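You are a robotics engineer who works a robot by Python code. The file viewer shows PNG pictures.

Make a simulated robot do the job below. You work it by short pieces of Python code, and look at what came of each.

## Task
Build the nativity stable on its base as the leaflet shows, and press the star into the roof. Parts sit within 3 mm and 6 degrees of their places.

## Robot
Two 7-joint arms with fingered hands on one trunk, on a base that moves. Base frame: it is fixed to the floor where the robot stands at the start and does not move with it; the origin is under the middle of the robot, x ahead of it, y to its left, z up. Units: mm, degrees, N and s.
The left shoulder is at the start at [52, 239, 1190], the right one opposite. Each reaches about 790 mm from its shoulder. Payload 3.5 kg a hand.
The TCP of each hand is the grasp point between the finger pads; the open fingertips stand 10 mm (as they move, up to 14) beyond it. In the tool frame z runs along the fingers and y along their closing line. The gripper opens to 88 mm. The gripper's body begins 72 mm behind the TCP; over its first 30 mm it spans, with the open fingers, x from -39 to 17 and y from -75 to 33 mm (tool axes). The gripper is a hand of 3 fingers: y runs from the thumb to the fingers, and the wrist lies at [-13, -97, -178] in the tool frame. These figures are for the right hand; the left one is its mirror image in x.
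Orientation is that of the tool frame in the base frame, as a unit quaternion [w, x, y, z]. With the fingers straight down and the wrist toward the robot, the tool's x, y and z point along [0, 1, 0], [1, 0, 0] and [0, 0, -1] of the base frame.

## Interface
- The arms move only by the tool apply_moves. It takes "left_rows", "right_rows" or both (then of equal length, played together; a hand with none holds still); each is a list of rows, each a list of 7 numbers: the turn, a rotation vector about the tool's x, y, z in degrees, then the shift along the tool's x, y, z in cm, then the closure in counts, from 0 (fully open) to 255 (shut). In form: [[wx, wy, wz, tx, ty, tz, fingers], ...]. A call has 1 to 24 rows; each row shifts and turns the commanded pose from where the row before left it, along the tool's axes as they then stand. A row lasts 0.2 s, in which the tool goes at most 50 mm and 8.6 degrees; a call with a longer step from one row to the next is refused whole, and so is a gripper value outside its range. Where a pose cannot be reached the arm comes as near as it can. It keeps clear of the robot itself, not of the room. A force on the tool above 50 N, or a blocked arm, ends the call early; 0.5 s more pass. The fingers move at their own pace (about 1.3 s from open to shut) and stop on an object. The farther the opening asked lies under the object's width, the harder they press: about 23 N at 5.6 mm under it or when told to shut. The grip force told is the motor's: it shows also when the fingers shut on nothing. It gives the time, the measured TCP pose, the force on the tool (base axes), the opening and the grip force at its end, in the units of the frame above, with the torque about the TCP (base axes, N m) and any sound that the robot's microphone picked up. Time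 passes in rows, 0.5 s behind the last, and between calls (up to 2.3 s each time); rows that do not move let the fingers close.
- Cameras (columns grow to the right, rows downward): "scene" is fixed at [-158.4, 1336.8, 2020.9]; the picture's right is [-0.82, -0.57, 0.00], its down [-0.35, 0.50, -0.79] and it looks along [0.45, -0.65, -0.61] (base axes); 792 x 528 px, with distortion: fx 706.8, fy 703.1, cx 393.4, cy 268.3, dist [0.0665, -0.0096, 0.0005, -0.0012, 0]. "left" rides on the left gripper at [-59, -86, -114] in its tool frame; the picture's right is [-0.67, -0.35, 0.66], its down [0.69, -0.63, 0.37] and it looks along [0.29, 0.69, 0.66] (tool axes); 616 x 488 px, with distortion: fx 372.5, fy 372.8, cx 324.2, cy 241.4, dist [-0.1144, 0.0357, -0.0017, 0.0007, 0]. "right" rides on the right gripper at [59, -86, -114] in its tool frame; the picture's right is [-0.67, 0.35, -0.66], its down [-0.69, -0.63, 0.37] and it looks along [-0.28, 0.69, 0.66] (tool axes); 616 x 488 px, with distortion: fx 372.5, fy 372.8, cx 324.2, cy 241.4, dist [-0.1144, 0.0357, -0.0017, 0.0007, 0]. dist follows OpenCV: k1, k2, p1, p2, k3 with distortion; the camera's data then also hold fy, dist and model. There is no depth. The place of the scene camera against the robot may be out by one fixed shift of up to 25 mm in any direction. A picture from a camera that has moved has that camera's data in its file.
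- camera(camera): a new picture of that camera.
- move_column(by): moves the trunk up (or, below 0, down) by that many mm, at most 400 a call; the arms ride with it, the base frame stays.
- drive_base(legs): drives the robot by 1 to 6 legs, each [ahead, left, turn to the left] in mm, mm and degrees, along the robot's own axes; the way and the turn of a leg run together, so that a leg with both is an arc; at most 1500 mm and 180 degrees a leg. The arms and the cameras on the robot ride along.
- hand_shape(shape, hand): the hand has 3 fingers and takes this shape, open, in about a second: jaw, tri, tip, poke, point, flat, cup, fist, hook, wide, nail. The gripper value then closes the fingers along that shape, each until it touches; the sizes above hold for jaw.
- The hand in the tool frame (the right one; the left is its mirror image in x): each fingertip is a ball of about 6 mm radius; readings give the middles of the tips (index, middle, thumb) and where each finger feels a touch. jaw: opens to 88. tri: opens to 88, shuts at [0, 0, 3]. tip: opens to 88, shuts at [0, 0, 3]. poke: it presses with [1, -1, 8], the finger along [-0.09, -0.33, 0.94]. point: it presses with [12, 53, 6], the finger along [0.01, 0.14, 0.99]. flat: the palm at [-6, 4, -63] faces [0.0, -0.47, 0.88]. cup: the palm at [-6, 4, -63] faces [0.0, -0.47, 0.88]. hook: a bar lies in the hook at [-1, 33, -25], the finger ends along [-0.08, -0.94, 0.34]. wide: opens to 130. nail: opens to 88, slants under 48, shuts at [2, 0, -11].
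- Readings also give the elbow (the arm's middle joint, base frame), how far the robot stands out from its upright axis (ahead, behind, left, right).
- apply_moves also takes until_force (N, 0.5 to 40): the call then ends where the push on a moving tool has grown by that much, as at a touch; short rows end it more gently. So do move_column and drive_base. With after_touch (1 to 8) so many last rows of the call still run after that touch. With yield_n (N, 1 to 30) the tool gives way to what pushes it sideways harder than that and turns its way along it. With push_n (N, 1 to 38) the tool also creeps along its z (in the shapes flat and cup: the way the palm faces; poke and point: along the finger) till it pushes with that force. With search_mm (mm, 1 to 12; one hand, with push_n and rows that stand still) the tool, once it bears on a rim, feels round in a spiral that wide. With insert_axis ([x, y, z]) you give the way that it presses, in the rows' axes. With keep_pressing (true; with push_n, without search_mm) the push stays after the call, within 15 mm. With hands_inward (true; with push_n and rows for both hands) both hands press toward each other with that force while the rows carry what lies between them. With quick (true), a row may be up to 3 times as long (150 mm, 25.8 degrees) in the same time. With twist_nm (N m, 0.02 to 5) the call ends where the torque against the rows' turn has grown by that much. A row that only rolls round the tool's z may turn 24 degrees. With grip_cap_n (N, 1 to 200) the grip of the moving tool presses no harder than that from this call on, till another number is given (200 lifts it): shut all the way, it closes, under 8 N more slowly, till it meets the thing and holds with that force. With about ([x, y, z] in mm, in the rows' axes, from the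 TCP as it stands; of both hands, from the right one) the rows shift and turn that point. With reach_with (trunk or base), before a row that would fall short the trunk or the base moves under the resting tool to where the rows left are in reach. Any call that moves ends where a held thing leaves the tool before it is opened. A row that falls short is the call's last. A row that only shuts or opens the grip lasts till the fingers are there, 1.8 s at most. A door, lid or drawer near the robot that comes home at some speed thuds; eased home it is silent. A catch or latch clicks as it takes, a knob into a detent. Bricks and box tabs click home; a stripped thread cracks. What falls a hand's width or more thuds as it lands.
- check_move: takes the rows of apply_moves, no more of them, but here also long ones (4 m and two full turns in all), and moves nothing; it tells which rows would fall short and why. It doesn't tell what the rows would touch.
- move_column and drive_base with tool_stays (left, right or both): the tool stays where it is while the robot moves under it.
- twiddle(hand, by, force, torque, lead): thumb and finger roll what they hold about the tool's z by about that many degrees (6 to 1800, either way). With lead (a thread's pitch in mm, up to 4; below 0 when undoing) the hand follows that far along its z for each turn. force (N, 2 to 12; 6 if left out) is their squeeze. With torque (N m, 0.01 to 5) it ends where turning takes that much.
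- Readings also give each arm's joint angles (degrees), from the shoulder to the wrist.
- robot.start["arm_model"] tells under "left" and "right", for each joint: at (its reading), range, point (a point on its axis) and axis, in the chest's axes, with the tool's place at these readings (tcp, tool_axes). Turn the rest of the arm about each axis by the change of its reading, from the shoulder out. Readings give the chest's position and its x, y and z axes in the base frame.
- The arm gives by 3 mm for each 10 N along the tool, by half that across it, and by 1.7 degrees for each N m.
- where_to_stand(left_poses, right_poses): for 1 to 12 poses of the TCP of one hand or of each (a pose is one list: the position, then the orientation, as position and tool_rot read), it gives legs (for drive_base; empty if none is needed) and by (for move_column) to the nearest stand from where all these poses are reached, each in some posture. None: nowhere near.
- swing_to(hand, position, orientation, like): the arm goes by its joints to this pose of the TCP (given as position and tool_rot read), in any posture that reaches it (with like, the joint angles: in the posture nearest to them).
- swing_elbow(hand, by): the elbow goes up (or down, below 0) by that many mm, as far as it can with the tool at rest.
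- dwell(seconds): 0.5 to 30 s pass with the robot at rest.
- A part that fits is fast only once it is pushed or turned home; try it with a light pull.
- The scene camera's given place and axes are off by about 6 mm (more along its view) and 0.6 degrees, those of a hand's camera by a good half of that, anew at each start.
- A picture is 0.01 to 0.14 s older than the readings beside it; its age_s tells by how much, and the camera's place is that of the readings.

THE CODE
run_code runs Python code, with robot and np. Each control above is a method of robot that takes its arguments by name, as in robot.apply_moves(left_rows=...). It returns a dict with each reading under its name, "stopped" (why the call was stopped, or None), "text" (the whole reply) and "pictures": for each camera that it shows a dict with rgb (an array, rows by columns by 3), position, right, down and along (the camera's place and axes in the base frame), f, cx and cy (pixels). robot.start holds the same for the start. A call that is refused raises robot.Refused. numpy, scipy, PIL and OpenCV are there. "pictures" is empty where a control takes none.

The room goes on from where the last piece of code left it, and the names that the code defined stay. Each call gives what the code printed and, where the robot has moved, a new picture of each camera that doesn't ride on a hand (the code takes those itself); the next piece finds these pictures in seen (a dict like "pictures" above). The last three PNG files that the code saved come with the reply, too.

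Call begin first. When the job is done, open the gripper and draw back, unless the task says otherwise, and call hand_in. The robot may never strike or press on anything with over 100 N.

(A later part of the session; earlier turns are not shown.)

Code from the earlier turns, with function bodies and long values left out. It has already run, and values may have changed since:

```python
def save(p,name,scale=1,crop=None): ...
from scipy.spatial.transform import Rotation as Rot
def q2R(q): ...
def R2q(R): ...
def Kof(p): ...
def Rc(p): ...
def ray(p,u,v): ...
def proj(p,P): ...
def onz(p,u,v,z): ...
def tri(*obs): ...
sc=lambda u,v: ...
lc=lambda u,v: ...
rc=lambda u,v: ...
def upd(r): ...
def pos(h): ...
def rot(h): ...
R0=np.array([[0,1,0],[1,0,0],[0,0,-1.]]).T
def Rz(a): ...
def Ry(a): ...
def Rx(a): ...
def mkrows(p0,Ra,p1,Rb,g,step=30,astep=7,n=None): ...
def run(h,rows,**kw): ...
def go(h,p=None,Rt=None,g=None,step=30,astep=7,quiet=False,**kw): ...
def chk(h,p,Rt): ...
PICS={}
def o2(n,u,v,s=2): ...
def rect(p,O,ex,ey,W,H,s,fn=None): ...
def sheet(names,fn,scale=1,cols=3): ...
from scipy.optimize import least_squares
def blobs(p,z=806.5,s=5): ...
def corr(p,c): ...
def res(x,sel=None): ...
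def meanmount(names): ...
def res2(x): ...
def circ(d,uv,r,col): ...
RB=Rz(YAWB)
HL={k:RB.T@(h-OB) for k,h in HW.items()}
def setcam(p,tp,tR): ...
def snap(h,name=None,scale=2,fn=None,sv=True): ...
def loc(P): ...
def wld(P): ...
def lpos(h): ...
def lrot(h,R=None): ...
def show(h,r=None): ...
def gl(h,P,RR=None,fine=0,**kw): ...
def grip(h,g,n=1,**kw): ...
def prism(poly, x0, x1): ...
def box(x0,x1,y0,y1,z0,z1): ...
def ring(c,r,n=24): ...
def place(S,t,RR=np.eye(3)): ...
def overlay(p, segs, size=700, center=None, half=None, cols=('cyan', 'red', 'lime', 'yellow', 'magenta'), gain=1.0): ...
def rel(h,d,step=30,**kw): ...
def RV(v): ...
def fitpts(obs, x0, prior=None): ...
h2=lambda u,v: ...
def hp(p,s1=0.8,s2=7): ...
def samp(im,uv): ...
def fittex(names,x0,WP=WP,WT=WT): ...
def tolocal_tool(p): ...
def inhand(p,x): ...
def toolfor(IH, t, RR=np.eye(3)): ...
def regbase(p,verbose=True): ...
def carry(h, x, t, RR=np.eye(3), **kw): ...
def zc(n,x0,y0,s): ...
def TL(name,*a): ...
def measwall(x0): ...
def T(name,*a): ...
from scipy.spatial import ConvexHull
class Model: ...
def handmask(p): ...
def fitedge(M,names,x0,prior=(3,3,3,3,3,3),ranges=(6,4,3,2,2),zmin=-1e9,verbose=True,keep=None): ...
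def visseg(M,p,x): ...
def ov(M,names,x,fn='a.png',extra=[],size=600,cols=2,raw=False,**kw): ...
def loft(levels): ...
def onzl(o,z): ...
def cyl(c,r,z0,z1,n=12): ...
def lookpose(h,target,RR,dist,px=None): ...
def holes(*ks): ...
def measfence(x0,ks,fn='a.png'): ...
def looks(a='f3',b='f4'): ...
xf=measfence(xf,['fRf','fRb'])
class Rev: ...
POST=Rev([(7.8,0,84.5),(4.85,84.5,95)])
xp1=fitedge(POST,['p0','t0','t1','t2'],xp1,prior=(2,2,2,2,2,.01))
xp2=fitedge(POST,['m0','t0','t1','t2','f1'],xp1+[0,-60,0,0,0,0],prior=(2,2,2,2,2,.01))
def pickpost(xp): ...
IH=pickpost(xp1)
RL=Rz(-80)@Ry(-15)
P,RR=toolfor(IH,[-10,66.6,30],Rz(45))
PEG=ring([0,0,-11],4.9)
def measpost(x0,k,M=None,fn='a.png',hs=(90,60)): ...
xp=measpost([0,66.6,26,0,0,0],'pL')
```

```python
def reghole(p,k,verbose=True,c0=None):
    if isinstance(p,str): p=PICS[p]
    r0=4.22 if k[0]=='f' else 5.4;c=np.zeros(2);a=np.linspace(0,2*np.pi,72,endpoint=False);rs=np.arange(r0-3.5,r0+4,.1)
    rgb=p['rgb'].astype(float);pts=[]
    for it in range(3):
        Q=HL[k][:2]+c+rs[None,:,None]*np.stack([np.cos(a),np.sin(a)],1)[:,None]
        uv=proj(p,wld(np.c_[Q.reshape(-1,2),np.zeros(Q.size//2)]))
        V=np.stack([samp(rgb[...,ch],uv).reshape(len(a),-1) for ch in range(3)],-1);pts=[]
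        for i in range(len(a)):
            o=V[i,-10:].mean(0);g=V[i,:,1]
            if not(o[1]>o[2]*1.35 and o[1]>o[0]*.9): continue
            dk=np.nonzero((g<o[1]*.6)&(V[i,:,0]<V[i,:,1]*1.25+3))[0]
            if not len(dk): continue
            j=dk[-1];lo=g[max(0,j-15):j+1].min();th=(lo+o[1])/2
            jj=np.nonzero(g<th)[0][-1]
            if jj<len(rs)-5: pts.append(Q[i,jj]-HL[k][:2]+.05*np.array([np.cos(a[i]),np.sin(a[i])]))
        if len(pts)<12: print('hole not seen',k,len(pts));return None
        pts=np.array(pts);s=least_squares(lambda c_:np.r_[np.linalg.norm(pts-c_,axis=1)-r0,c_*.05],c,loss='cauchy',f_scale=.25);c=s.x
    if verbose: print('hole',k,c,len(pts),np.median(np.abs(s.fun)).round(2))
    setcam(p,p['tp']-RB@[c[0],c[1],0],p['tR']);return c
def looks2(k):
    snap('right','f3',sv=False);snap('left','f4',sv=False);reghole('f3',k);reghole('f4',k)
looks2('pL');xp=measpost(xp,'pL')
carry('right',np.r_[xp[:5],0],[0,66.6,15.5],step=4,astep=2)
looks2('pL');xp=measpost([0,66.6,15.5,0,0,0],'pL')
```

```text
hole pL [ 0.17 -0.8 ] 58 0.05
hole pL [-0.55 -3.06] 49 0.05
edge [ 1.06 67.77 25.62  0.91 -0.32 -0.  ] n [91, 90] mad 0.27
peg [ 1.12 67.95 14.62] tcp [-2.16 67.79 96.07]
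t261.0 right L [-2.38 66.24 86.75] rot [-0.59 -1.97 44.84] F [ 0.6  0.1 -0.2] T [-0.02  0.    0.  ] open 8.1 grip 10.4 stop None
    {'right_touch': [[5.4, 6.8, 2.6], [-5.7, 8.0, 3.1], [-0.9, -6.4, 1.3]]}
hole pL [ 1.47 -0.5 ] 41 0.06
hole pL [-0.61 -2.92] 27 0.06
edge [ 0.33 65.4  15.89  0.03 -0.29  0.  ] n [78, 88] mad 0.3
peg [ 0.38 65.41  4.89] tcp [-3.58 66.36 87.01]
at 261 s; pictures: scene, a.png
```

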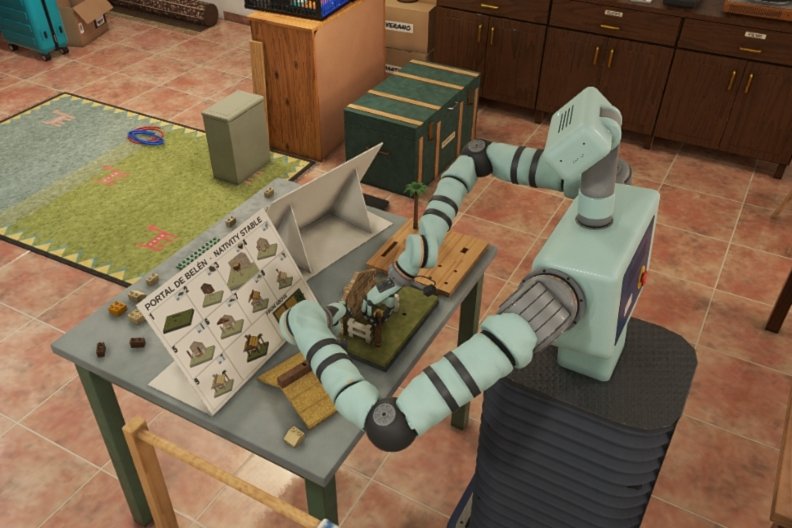

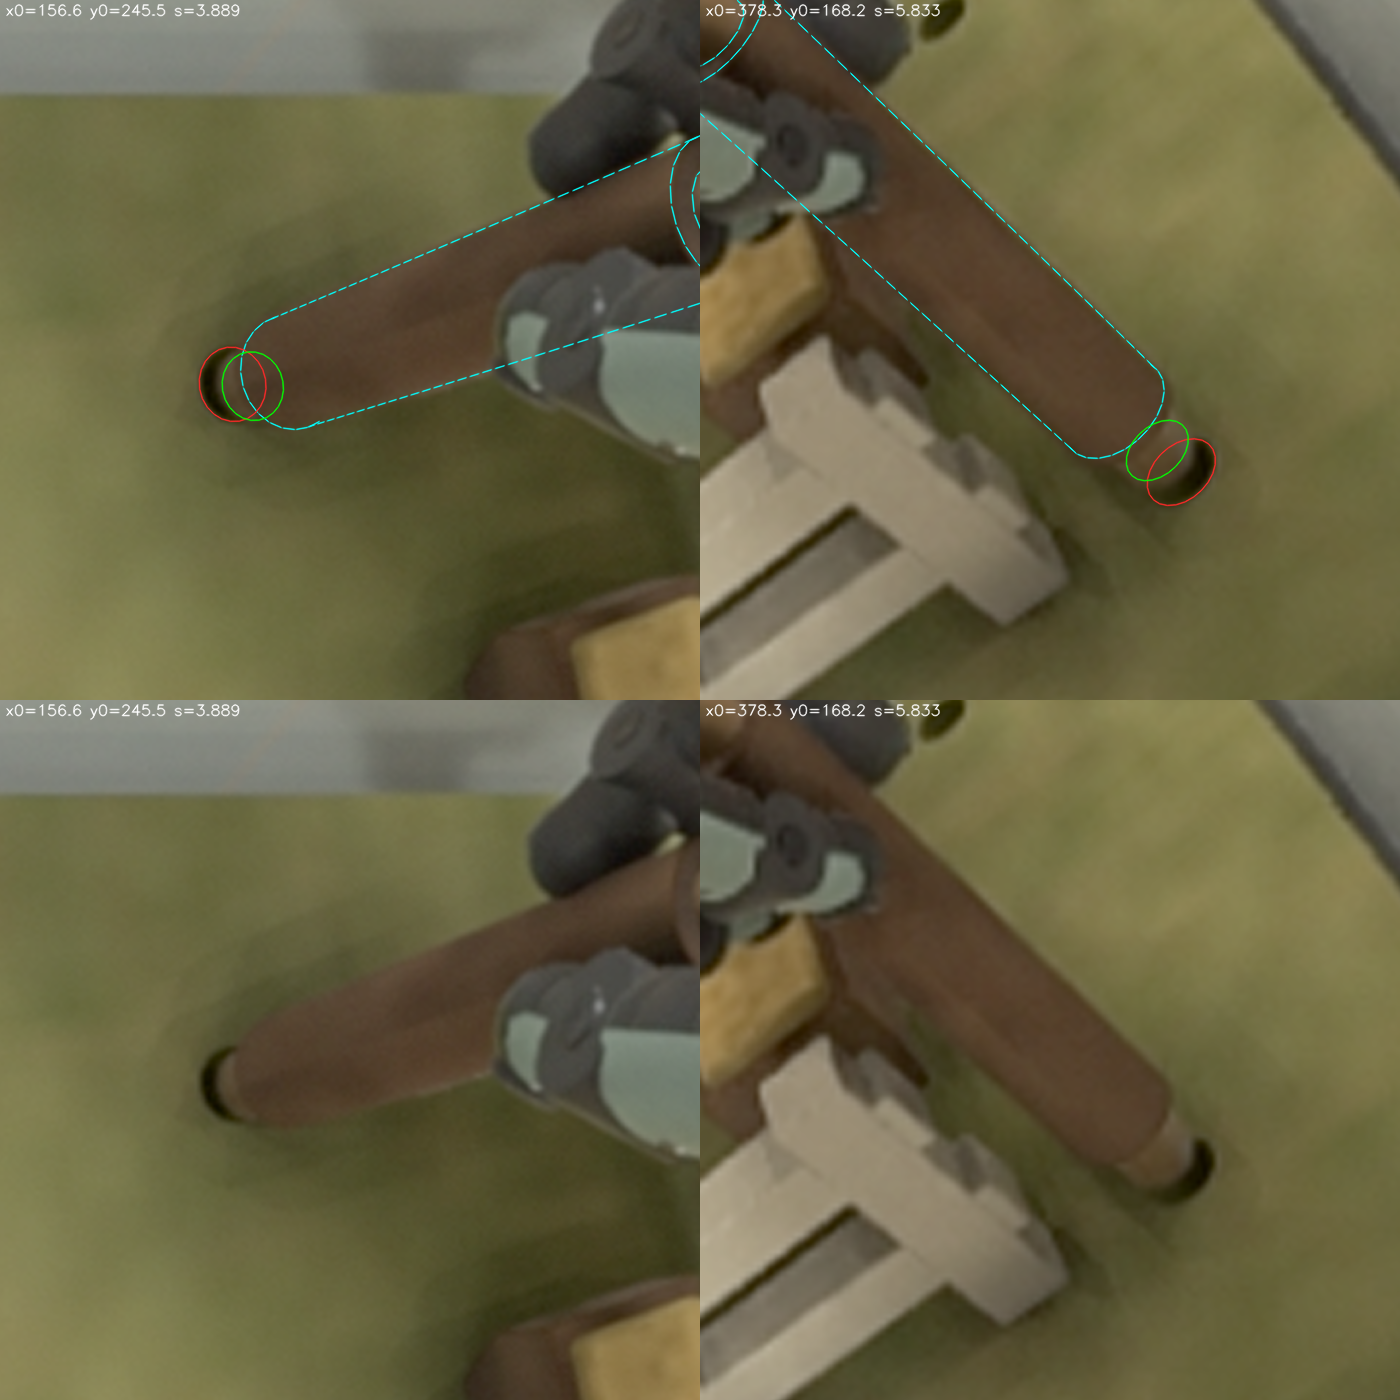

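```python
rel('right',[-0.35,1.1,-1])
rel('right',[0,0,-18],step=1.5,until_force=4)
z=lpos('right')[2]
snap('right','f3',sv=False);snap('left','f4',sv=False)
xp=measpost([0,66.6,z-71,0,0,0],'pL')
```

```text
t261.6 right L [-3.67 67.56 85.35] rot [-0.5  -1.89 44.84] F [-0.  -0.1 -0.7] T [-0.   -0.02  0.01] open 8.0 grip 10.8 stop None
    {'right_touch': [[4.2, 6.7, 2.9], [-5.7, 7.4, 3.1], [0.3, -6.5, 3.9]]}
t264.4 right L [-1.07 67.43 72.65] rot [-0.59 -1.97 44.94] F [ 0.1 -0.3  1.2] T [-0.01  0.03 -0.02] open 6.5 grip 14.5 stop stopped in row 12 (right hand): the force on the tool changed by as much as was asked; the commanded pose now lies on the row's line, as far along as the tool got
    {'right_touch': [[5.8, 6.9, 2.7], [-4.8, 9.3, 4.4], [-0.9, -5.9, 2.1]], 'stopped in row 12 (right hand)': "the force on the tool changed by as much as was asked; the commanded pose now lies on the row's line, as far along as the tool got"}
edge [-0.95 65.2   3.83 -1.2   0.26 -0.  ] n [77, 103] mad 0.29
peg [-1.   64.97 -7.17] tcp [-1.97 67.64 72.36]
at 264 s; pictures: scene, a.png
```

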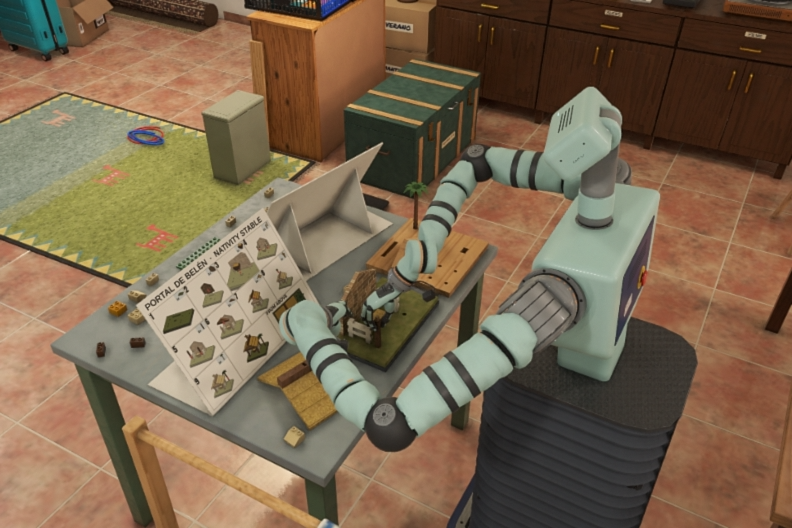

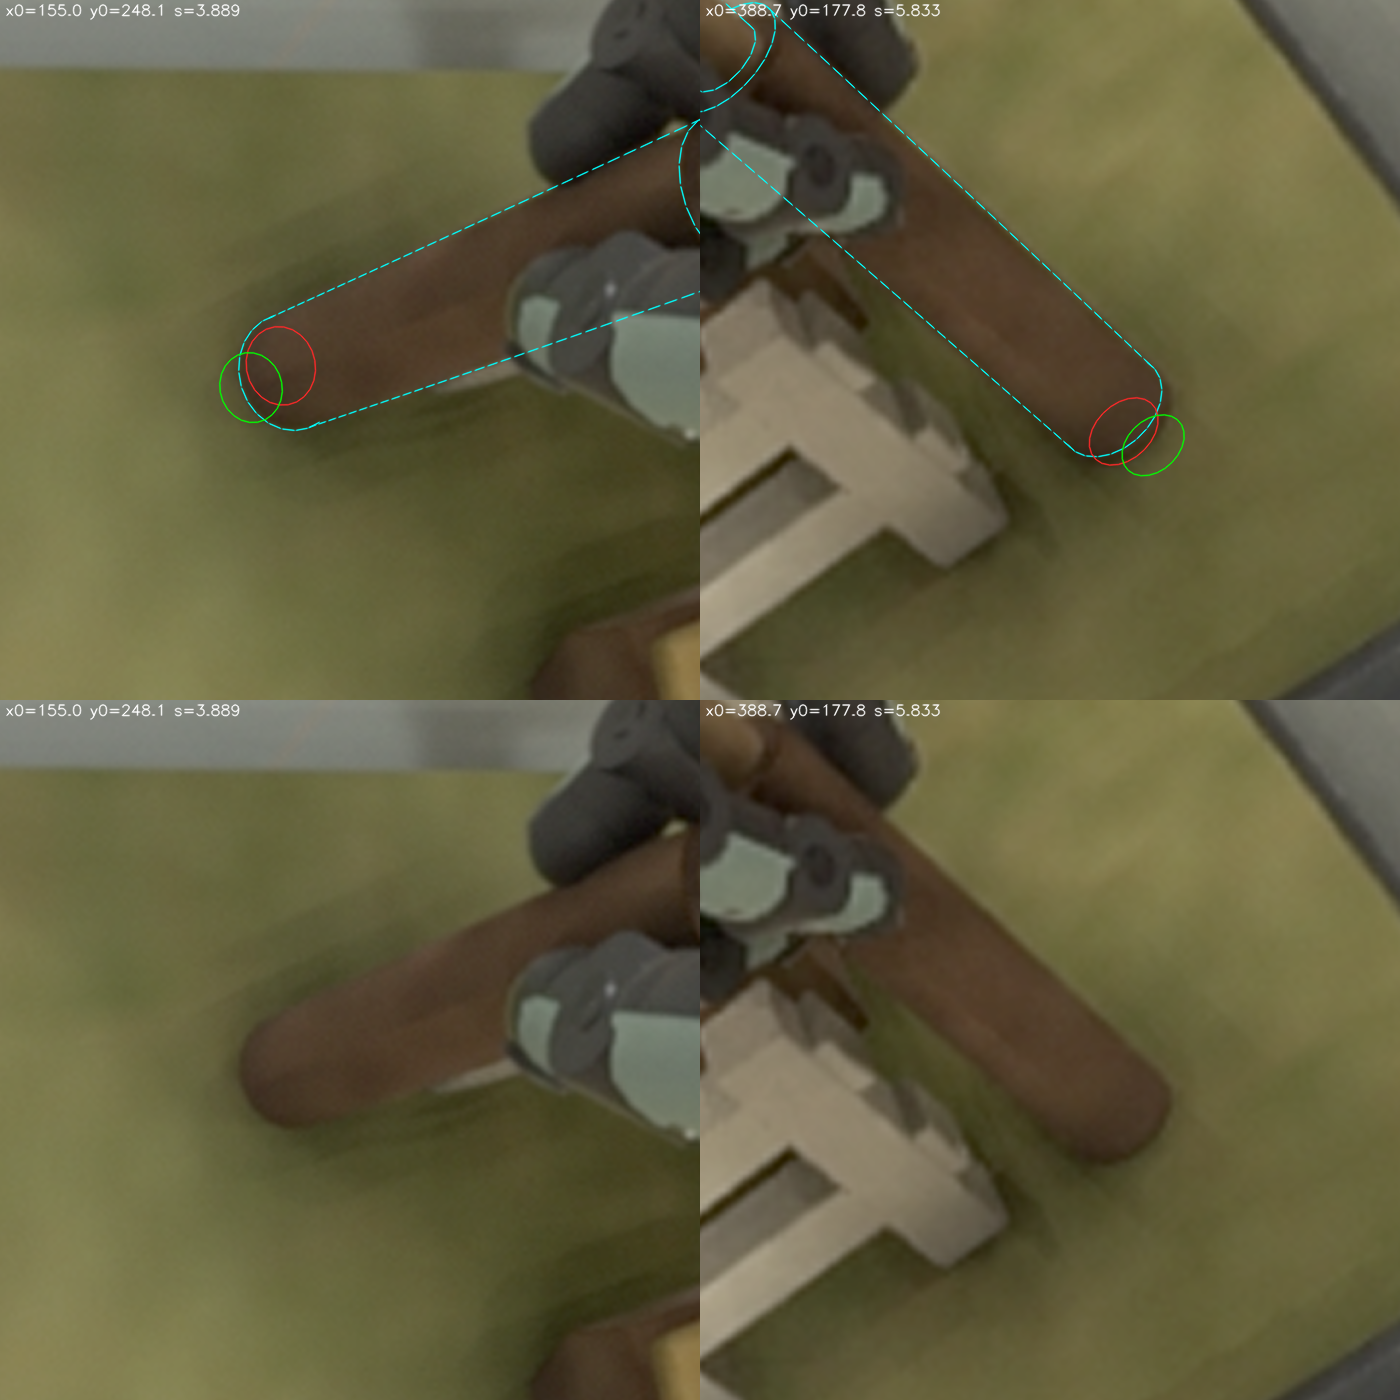

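```python
rel('right',[0,0,-6],step=1,until_force=8)
grip('right',160,3)
rel('right',[0,0,45],step=8,until_force=4)
snap('right','f3',sv=False);snap('left','f4',sv=False)
xpL=measpost([0,66.6,2,0,0,0],'pL',fn='b.png')
gl('right',[-20,40,160],Rz(45))
gl('right',[-20,-160,160],Rz(20))
gl('right',[60,-299.7,130],Rz(0))
IH=pickpost(xp2);print(IH[0],np.degrees(Rot.from_matrix(R0@IH[1]).as_rotvec()))
```

```text
t266.1 right L [-1.4  67.05 72.35] rot [-0.59 -1.97 44.94] F [-0.7 -0.2  2.9] T [0.01 0.01 0.  ] open 6.5 grip 14.9 stop stopped in row 6 (right hand): the force on the tool changed by as much as was asked; the commanded pose now lies on the row's line, as far along as the tool got
    {'right_touch': [[5.7, 5.3, 2.9], [-5.2, 8.8, 4.2], [-1.2, -6.2, 1.7]], 'stopped in row 6 (right hand)': "the force on the tool changed by as much as was asked; the commanded pose now lies on the row's line, as far along as the tool got"}
t267.8 right L [-3.97 67.58 71.15] rot [-0.59 -1.97 44.94] F [0.7 0.  0.9] T [-0.02  0.    0.02] open 32.2 grip 0.1 stop None
    {'left_mean force': [0.1, 0.13, 0.06], 'right_mean force': [0.06, 0.02, 0.56]}
    tips [[7.0, 22.5, 3.0], [-7.4, 22.4, 3.4], [0.5, -23.7, 1.4]]
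t270.1 right L [ -1.92  66.9  116.15] rot [-0.59 -1.97 44.94] F [0.1 0.4 0.5] T [ 0.01 -0.01 -0.01] open 32.2 grip 0.1 stop None
edge [-1.05 65.76  4.15  0.08 -0.1  -0.  ] n [98, 111] mad 0.27
peg [-1.04 65.78 -6.85] tcp [ -2.03  66.85 116.1 ]
t271.0 right L [-21.79  39.54 159.65] rot [ 0.08 -0.09 44.84] F [-0.2 -0.4 -0.2] T [-0.02  0.   -0.01] open 32.5 grip 0.0 stop None
t272.9 right L [ -19.22 -159.46  161.95] rot [-0.48  0.18 20.14] F [-0.6 -0.2  0.2] T [0.03 0.02 0.03] open 32.5 grip 0.1 stop None
t275.2 right L [  60.47 -297.77  129.55] rot [0.01 0.16 0.16] F [ 0.4  0.5 -0.6] T [ 0.02 -0.    0.04] open 32.5 grip 0.1 stop None
t276.6 right L [  64.3  -298.71  100.15] rot [ 0.23 -0.25  0.08] F [ 0.6 -0.6 -0.4] T [ 0.01 -0.02  0.01] open 35.3 grip 0.0 stop None
t278.4 right L [  60.85 -301.42   66.35] rot [-0.06  0.41  0.24] F [-0.3 -0.7  0.2] T [-0.05  0.01  0.  ] open 35.3 grip 0.1 stop None
t279.9 right L [  60.87 -301.22   66.55] rot [-0.06  0.41  0.24] F [-0.3  0.5 -0.6] T [ 0.02 -0.   -0.01] open 19.9 grip 0.1 stop None
    {'left_mean force': [-0.11, 0.01, -0.09], 'right_mean force': [-0.02, 0.09, 0.04]}
    tips [[7.1, 16.0, 1.9], [-6.8, 15.9, 3.3], [0.5, -17.2, 2.8]]
t281.3 right L [  61.03 -301.63   66.45] rot [-0.06  0.41  0.24] F [-0.  -0.5 -0.4] T [-0.   -0.04  0.03] open 9.2 grip 15.4 stop None
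    {'left_mean force': [-0.01, -0.05, 0.34], 'right_mean force': [0.11, -0.08, 0.11], 'right_touch': [[4.5, 8.8, 2.8], [-5.1, 8.2, 5.9], [1.4, -5.5, 2.0]]}
    tips [[6.7, 11.7, 3.4], [-8.7, 9.7, 3.4], [0.1, -8.9, 2.1]]
t283.0 right L [  63.24 -301.73   84.25] rot [-0.06  0.41  0.24] F [ 0.7 -0.5 -0.8] T [-0.02  0.04 -0.02] open 9.2 grip 15.2 stop None
    {'right_touch': [[4.5, 8.9, 2.8], [-5.1, 6.9, 3.6], [1.3, -6.0, 2.3]]}
t284.0 right L [  62.03 -300.62  110.45] rot [-0.06  0.41  0.24] F [-1.   0.5 -0.8] T [-0.02 -0.01  0.02] open 9.1 grip 14.7 stop None
    {'right_touch': [[5.7, 9.5, 3.4], [-5.2, 7.6, 3.5], [0.1, -6.0, 2.2]]}
edge [  60.72 -299.03   39.77    0.98    1.64   -0.  ] n [103] mad 0.24
[ 1.99 -1.73 70.44] [ 1.04  1.34 -0.27]
at 284 s; pictures: scene, b.png, p1.png, a.png
```

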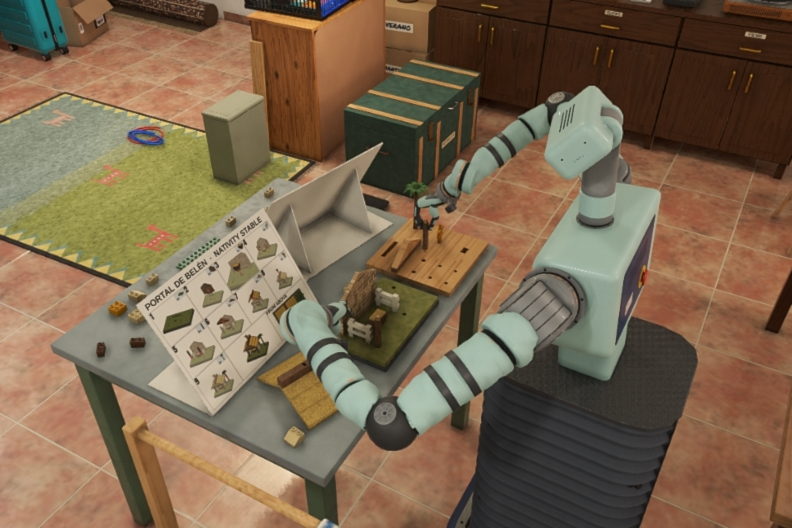

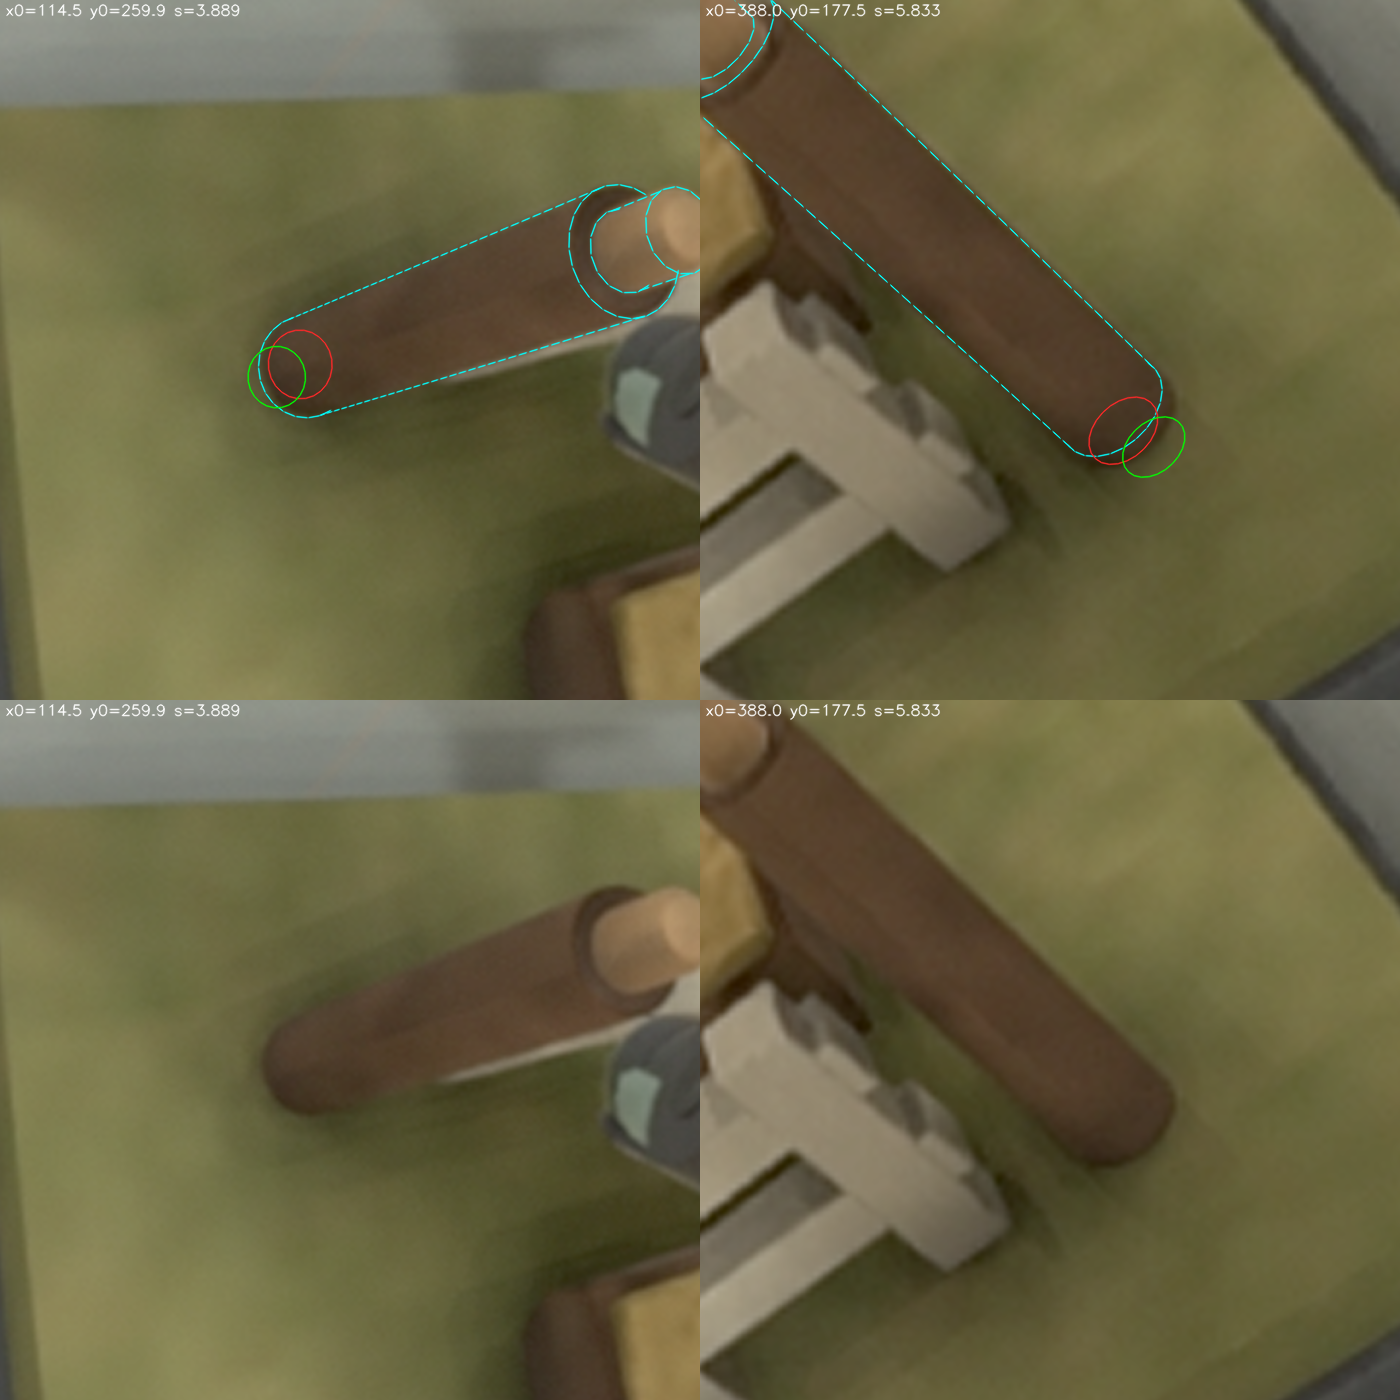

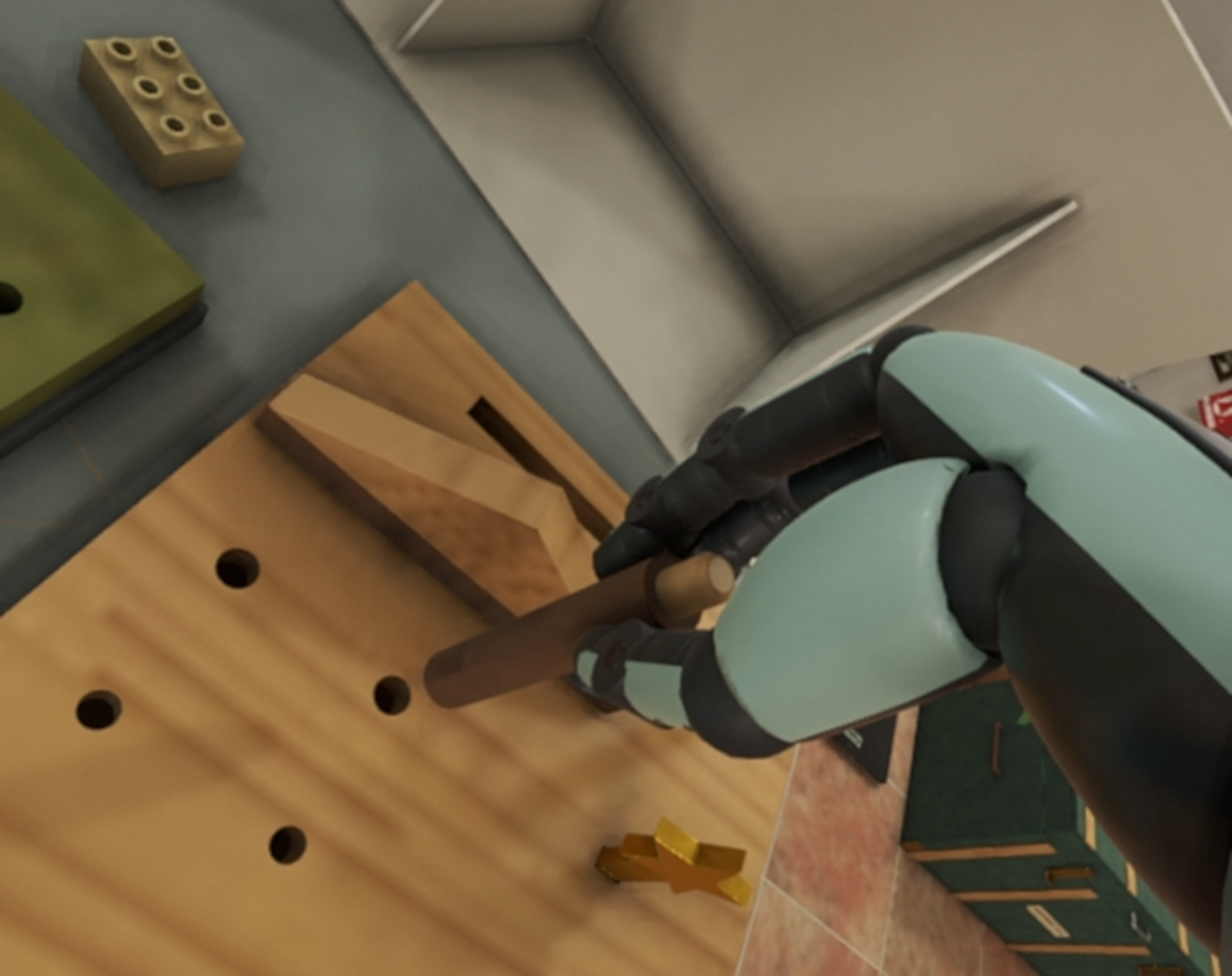

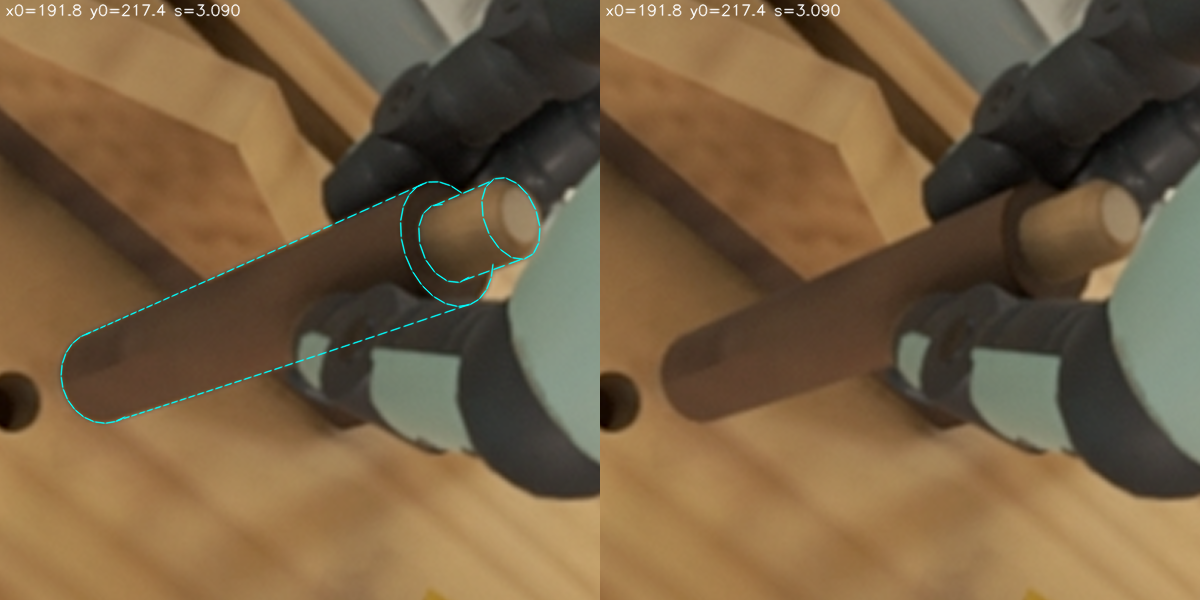

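```python
RL=Rz(-80)@Ry(-15)
P=lookpose('left',[-8,-66,30],RL,335,px=(440,230))
gl('left',[15,188,165],RL)
gl('left',P,RL)
rel('right',[0,0,30],step=20)
gl('right',[-15,-160,135],Rz(35),step=25)
P,RR=toolfor(IH,[-10,-66.6,30],Rz(45));print(P)
gl('right',P,RR,step=15)
gl('right',P+[10,0,-4],RR,until_force=3)
looks2('pR');xp=measpost([0,-66.6,26,0,0,0],'pR')
carry('right',np.r_[xp[:5],0],[0,-66.6,16.5],step=4,astep=2)
looks2('pR');xp=measpost([0,-66.6,16.5,0,0,0],'pR')
```

```text
cam [-69.49 184.68 243.55] tcp [  9.76  82.89 156.55] dir [ 0.18 -0.75 -0.64]
t284.9 left L [ 14.07 188.17 166.55] rot [-10.36 -12.7  -79.46] F [-0.9  0.2 -0.7] T [-0.   -0.02  0.  ] open 87.7 grip 0.0 stop None
    {'right_touch': [[4.6, 8.4, 3.2], [-4.6, 6.8, 4.4], [-0.2, -5.3, 2.7]]}
t286.2 left L [ 10.12  82.81 156.75] rot [-10.34 -12.18 -79.6 ] F [-0.2  0.2 -0.5] T [ 0.01 -0.01  0.  ] open 87.7 grip 0.1 stop None
    {'right_touch': [[6.8, 8.0, 3.0], [-3.5, 8.1, 3.9], [0.0, -5.8, 2.4]]}
t287.0 right L [  61.33 -301.66  139.55] rot [-0.06  0.41  0.24] F [-0.2 -0.3 -0.2] T [-0.05  0.01  0.02] open 8.0 grip 10.6 stop None
    {'right_touch': [[5.9, 8.5, 2.8], [-4.1, 7.2, 4.4], [0.3, -5.9, 1.9]]}
t288.9 right L [ -13.65 -161.25  135.95] rot [-0.5  -0.14 34.77] F [-0.5 -0.1  0.2] T [-0.   -0.01  0.02] open 9.1 grip 14.9 stop None
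    {'right_touch': [[4.4, 8.0, 2.6], [-4.6, 6.8, 4.1], [1.1, -6.3, 2.5]]}
[ -9.44 -67.04 100.49]
t290.8 right L [-10.92 -65.12  99.35] rot [-0.23 -1.49 45.46] F [ 0.5  1.1 -0.5] T [0. 0. 0.] open 8.7 grip 15.2 stop None
    {'right_touch': [[5.2, 7.8, 2.8], [-5.2, 7.4, 3.5], [0.3, -6.4, 1.8]]}
t292.0 right L [  0.39 -67.72  97.75] rot [-0.67 -2.05 45.45] F [0.6 0.  0.2] T [ 0.03 -0.    0.  ] open 8.7 grip 14.6 stop None
    {'right_touch': [[5.4, 7.6, 3.1], [-4.5, 6.5, 4.1], [0.2, -6.6, 2.4]]}
hole pR [1.89 0.31] 58 0.06
hole pR [-0.53  0.07] 70 0.14
edge [  1.53 -66.93  24.39  -0.1   -0.58   0.  ] n [96, 101] mad 0.27
peg [  1.65 -66.94  13.39] tcp [ -0.67 -67.67  97.38]
t292.7 right L [  0.39 -66.62  87.55] rot [-0.15 -1.41 45.35] F [ 0.3 -0.1 -0.2] T [ 0.01  0.01 -0.02] open 8.7 grip 15.1 stop None
    {'right_touch': [[5.2, 8.6, 2.9], [-4.9, 6.9, 4.0], [0.0, -5.5, 1.5]]}
hole pR [0.8  0.42] 40 0.05
hole pR [-0.47 -0.1 ] 46 0.06
edge [  0.56 -66.38  15.16   0.02   0.05   0.  ] n [100, 104] mad 0.27
peg [  0.55 -66.37   4.16] tcp [ -0.31 -67.12  87.58]
at 293 s; pictures: scene, a.png
```

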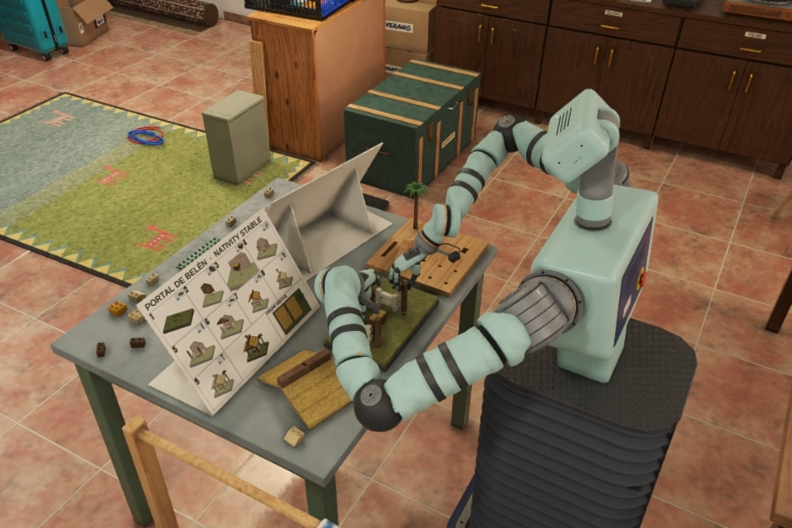

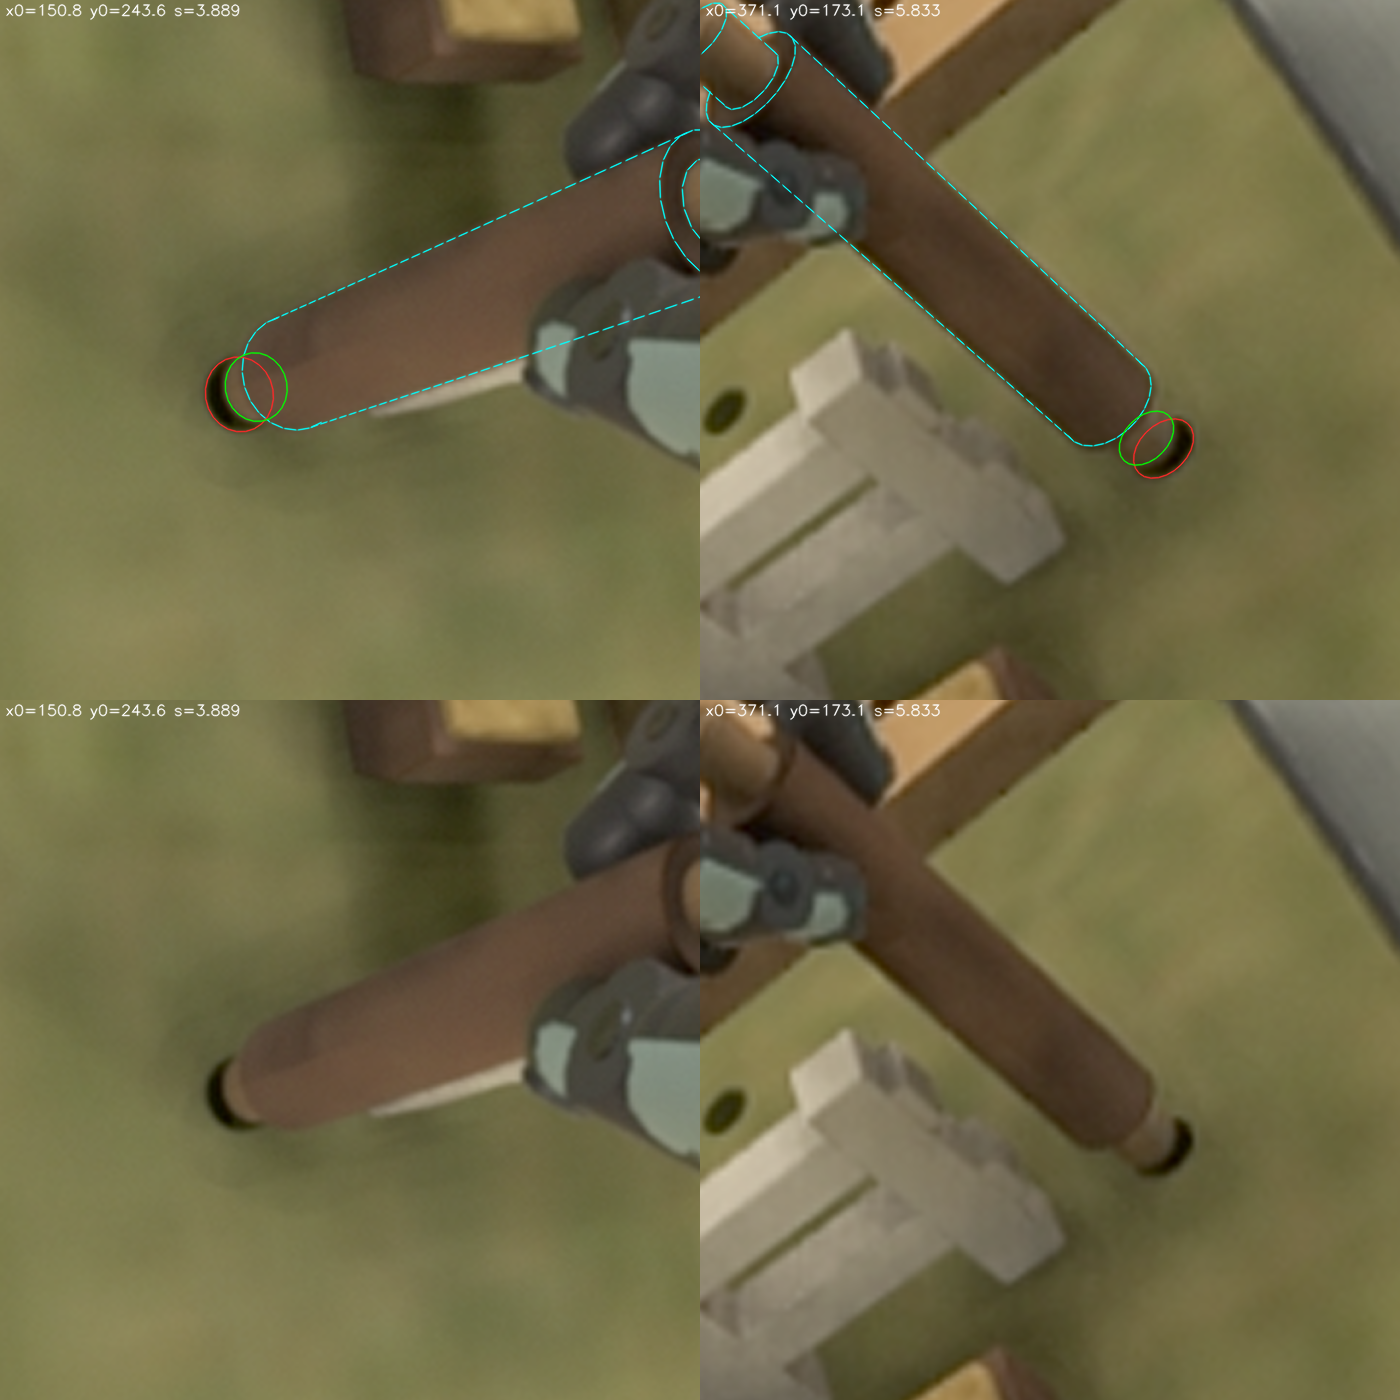

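```python
rel('right',[-0.5,-0.2,-1])
rel('right',[0,0,-18],step=1.5,until_force=4)
z=lpos('right')[2]
if z<75.5:
    rel('right',[0,0,-6],step=1,until_force=8)
    grip('right',160,3)
    rel('right',[0,0,45],step=8,until_force=4)
snap('right','f3',sv=False);snap('left','f4',sv=False)
xpR=measpost([0,-66.6,z-71,0,0,0],'pR')
```

```text
t293.2 right L [ -0.96 -67.2   89.15] rot [-0.15 -1.41 45.35] F [-0.9 -0.2  0.1] T [ 0.03 -0.01  0.02] open 8.7 grip 15.4 stop None
    {'right_touch': [[5.4, 7.6, 2.9], [-5.5, 6.7, 4.2], [0.3, -6.0, 2.4]]}
t296.1 right L [ -0.9  -65.3   73.65] rot [-0.15 -1.41 45.35] F [0.1 0.1 0.5] T [-0.04 -0.01 -0.01] open 9.2 grip 15.1 stop stopped in row 12 (right hand): the force on the tool changed by as much as was asked; the commanded pose now lies on the row's line, as far along as the tool got
    {'right_touch': [[4.7, 7.8, 3.1], [-5.0, 6.4, 3.3], [0.3, -5.7, 1.9]], 'stopped in row 12 (right hand)': "the force on the tool changed by as much as was asked; the commanded pose now lies on the row's line, as far along as the tool got"}
t297.5 right L [ -0.47 -65.03  73.35] rot [-0.15 -1.41 45.35] F [-0.2 -0.6  2.6] T [ 0.    0.01 -0.01] open 9.2 grip 15.2 stop stopped in row 5 (right hand): the force on the tool changed by as much as was asked; the commanded pose now lies on the row's line, as far along as the tool got
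    {'right_touch': [[4.7, 8.2, 3.1], [-4.9, 6.3, 3.9], [0.2, -5.3, 1.6]], 'stopped in row 5 (right hand)': "the force on the tool changed by as much as was asked; the commanded pose now lies on the row's line, as far along as the tool got"}
t299.3 right L [  0.91 -66.46  71.75] rot [-0.15 -1.41 45.35] F [-0.9  0.1  0.3] T [0.01 0.01 0.01] open 31.8 grip 0.1 stop None
    {'left_mean force': [0.08, -0.06, -0.09], 'right_mean force': [-0.1, -0.05, 0.76]}
    tips [[7.1, 22.7, 3.1], [-7.1, 22.7, 2.6], [-0.6, -23.6, 2.9]]
t301.8 right L [  0.63 -66.24 118.95] rot [-0.15 -1.41 45.35] F [-0.2  0.   0.3] T [-0.03  0.02 -0.02] open 31.8 grip 0.0 stop None
edge [ -0.24 -65.92   3.33   0.08  -0.04   0.  ] n [111, 120] mad 0.2
peg [ -0.23 -65.9   -7.67] tcp [  0.13 -65.63 118.57]
at 302 s; pictures: scene, a.png
```

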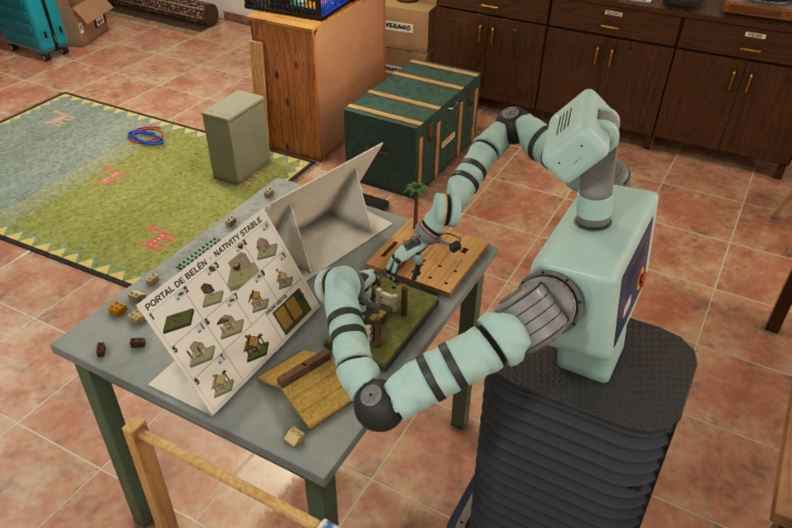

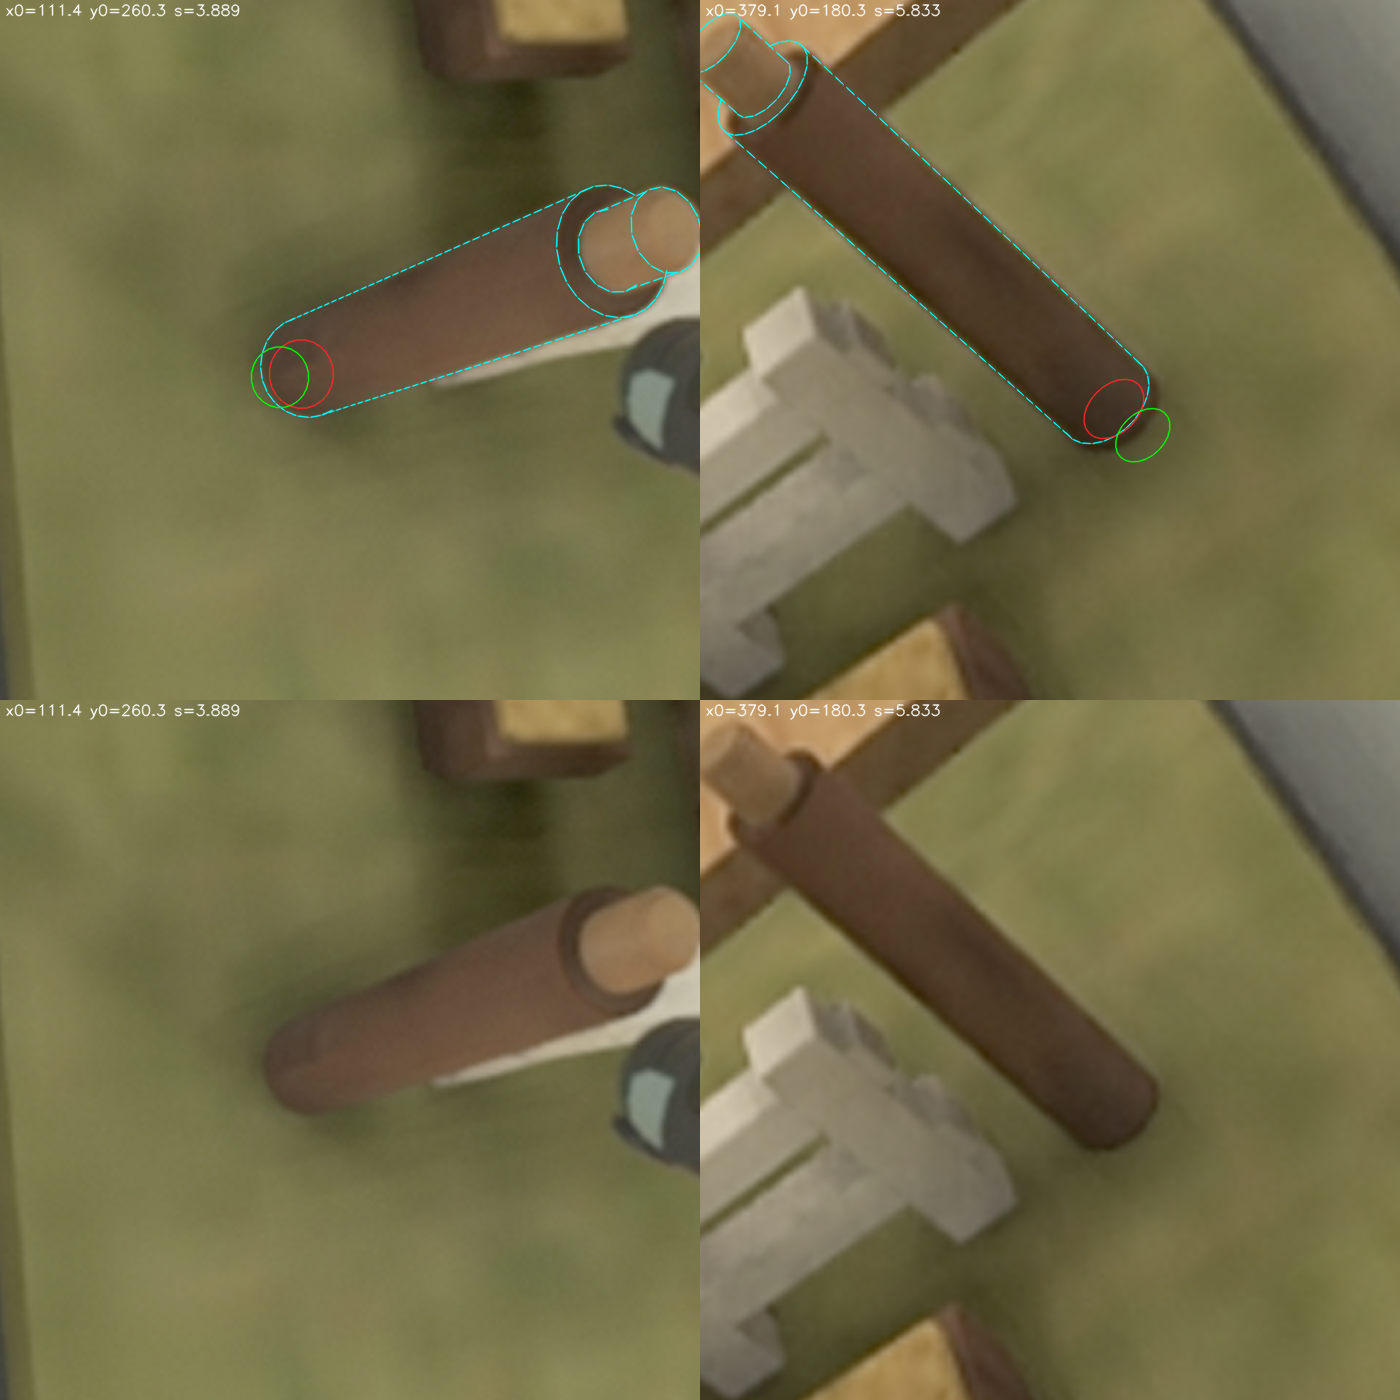

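```python
gl('left',[0,130,185],Rz(-70)@Ry(-10))
gl('right',[0,-170,150],Rz(30),g=130)
gl('right',[50,-345,110],Rz(0),fine=1)
snap('right','g0')
gl('right',[114,-300,105],Rz(0),fine=1)
snap('right','g1');
```

```text
t302.7 left L [  0.72 130.01 183.95] rot [ -6.18  -8.64 -69.78] F [-0.2  0.9  0.4] T [-0.02  0.01  0.03] open 87.7 grip 0.0 stop None
t304.0 right L [  -2.06 -167.49  151.15] rot [ 0.16 -0.17 29.79] F [0.7 0.9 0.9] T [ 0.02  0.01 -0.01] open 42.4 grip 0.1 stop None
t306.4 right L [  49.6  -343.79  110.35] rot [0. 0. 0.] F [-0.4 -0.4 -0.2] T [-0.01  0.03  0.01] open 42.4 grip 0.0 stop None
t308.0 right L [ 114.53 -300.62  103.75] rot [ 0.16 -0.01  0.08] F [0.3 1.  0.3] T [-0.02 -0.02 -0.03] open 42.4 grip 0.0 stop None
at 308 s; pictures: scene, g0.png, g1.png
```

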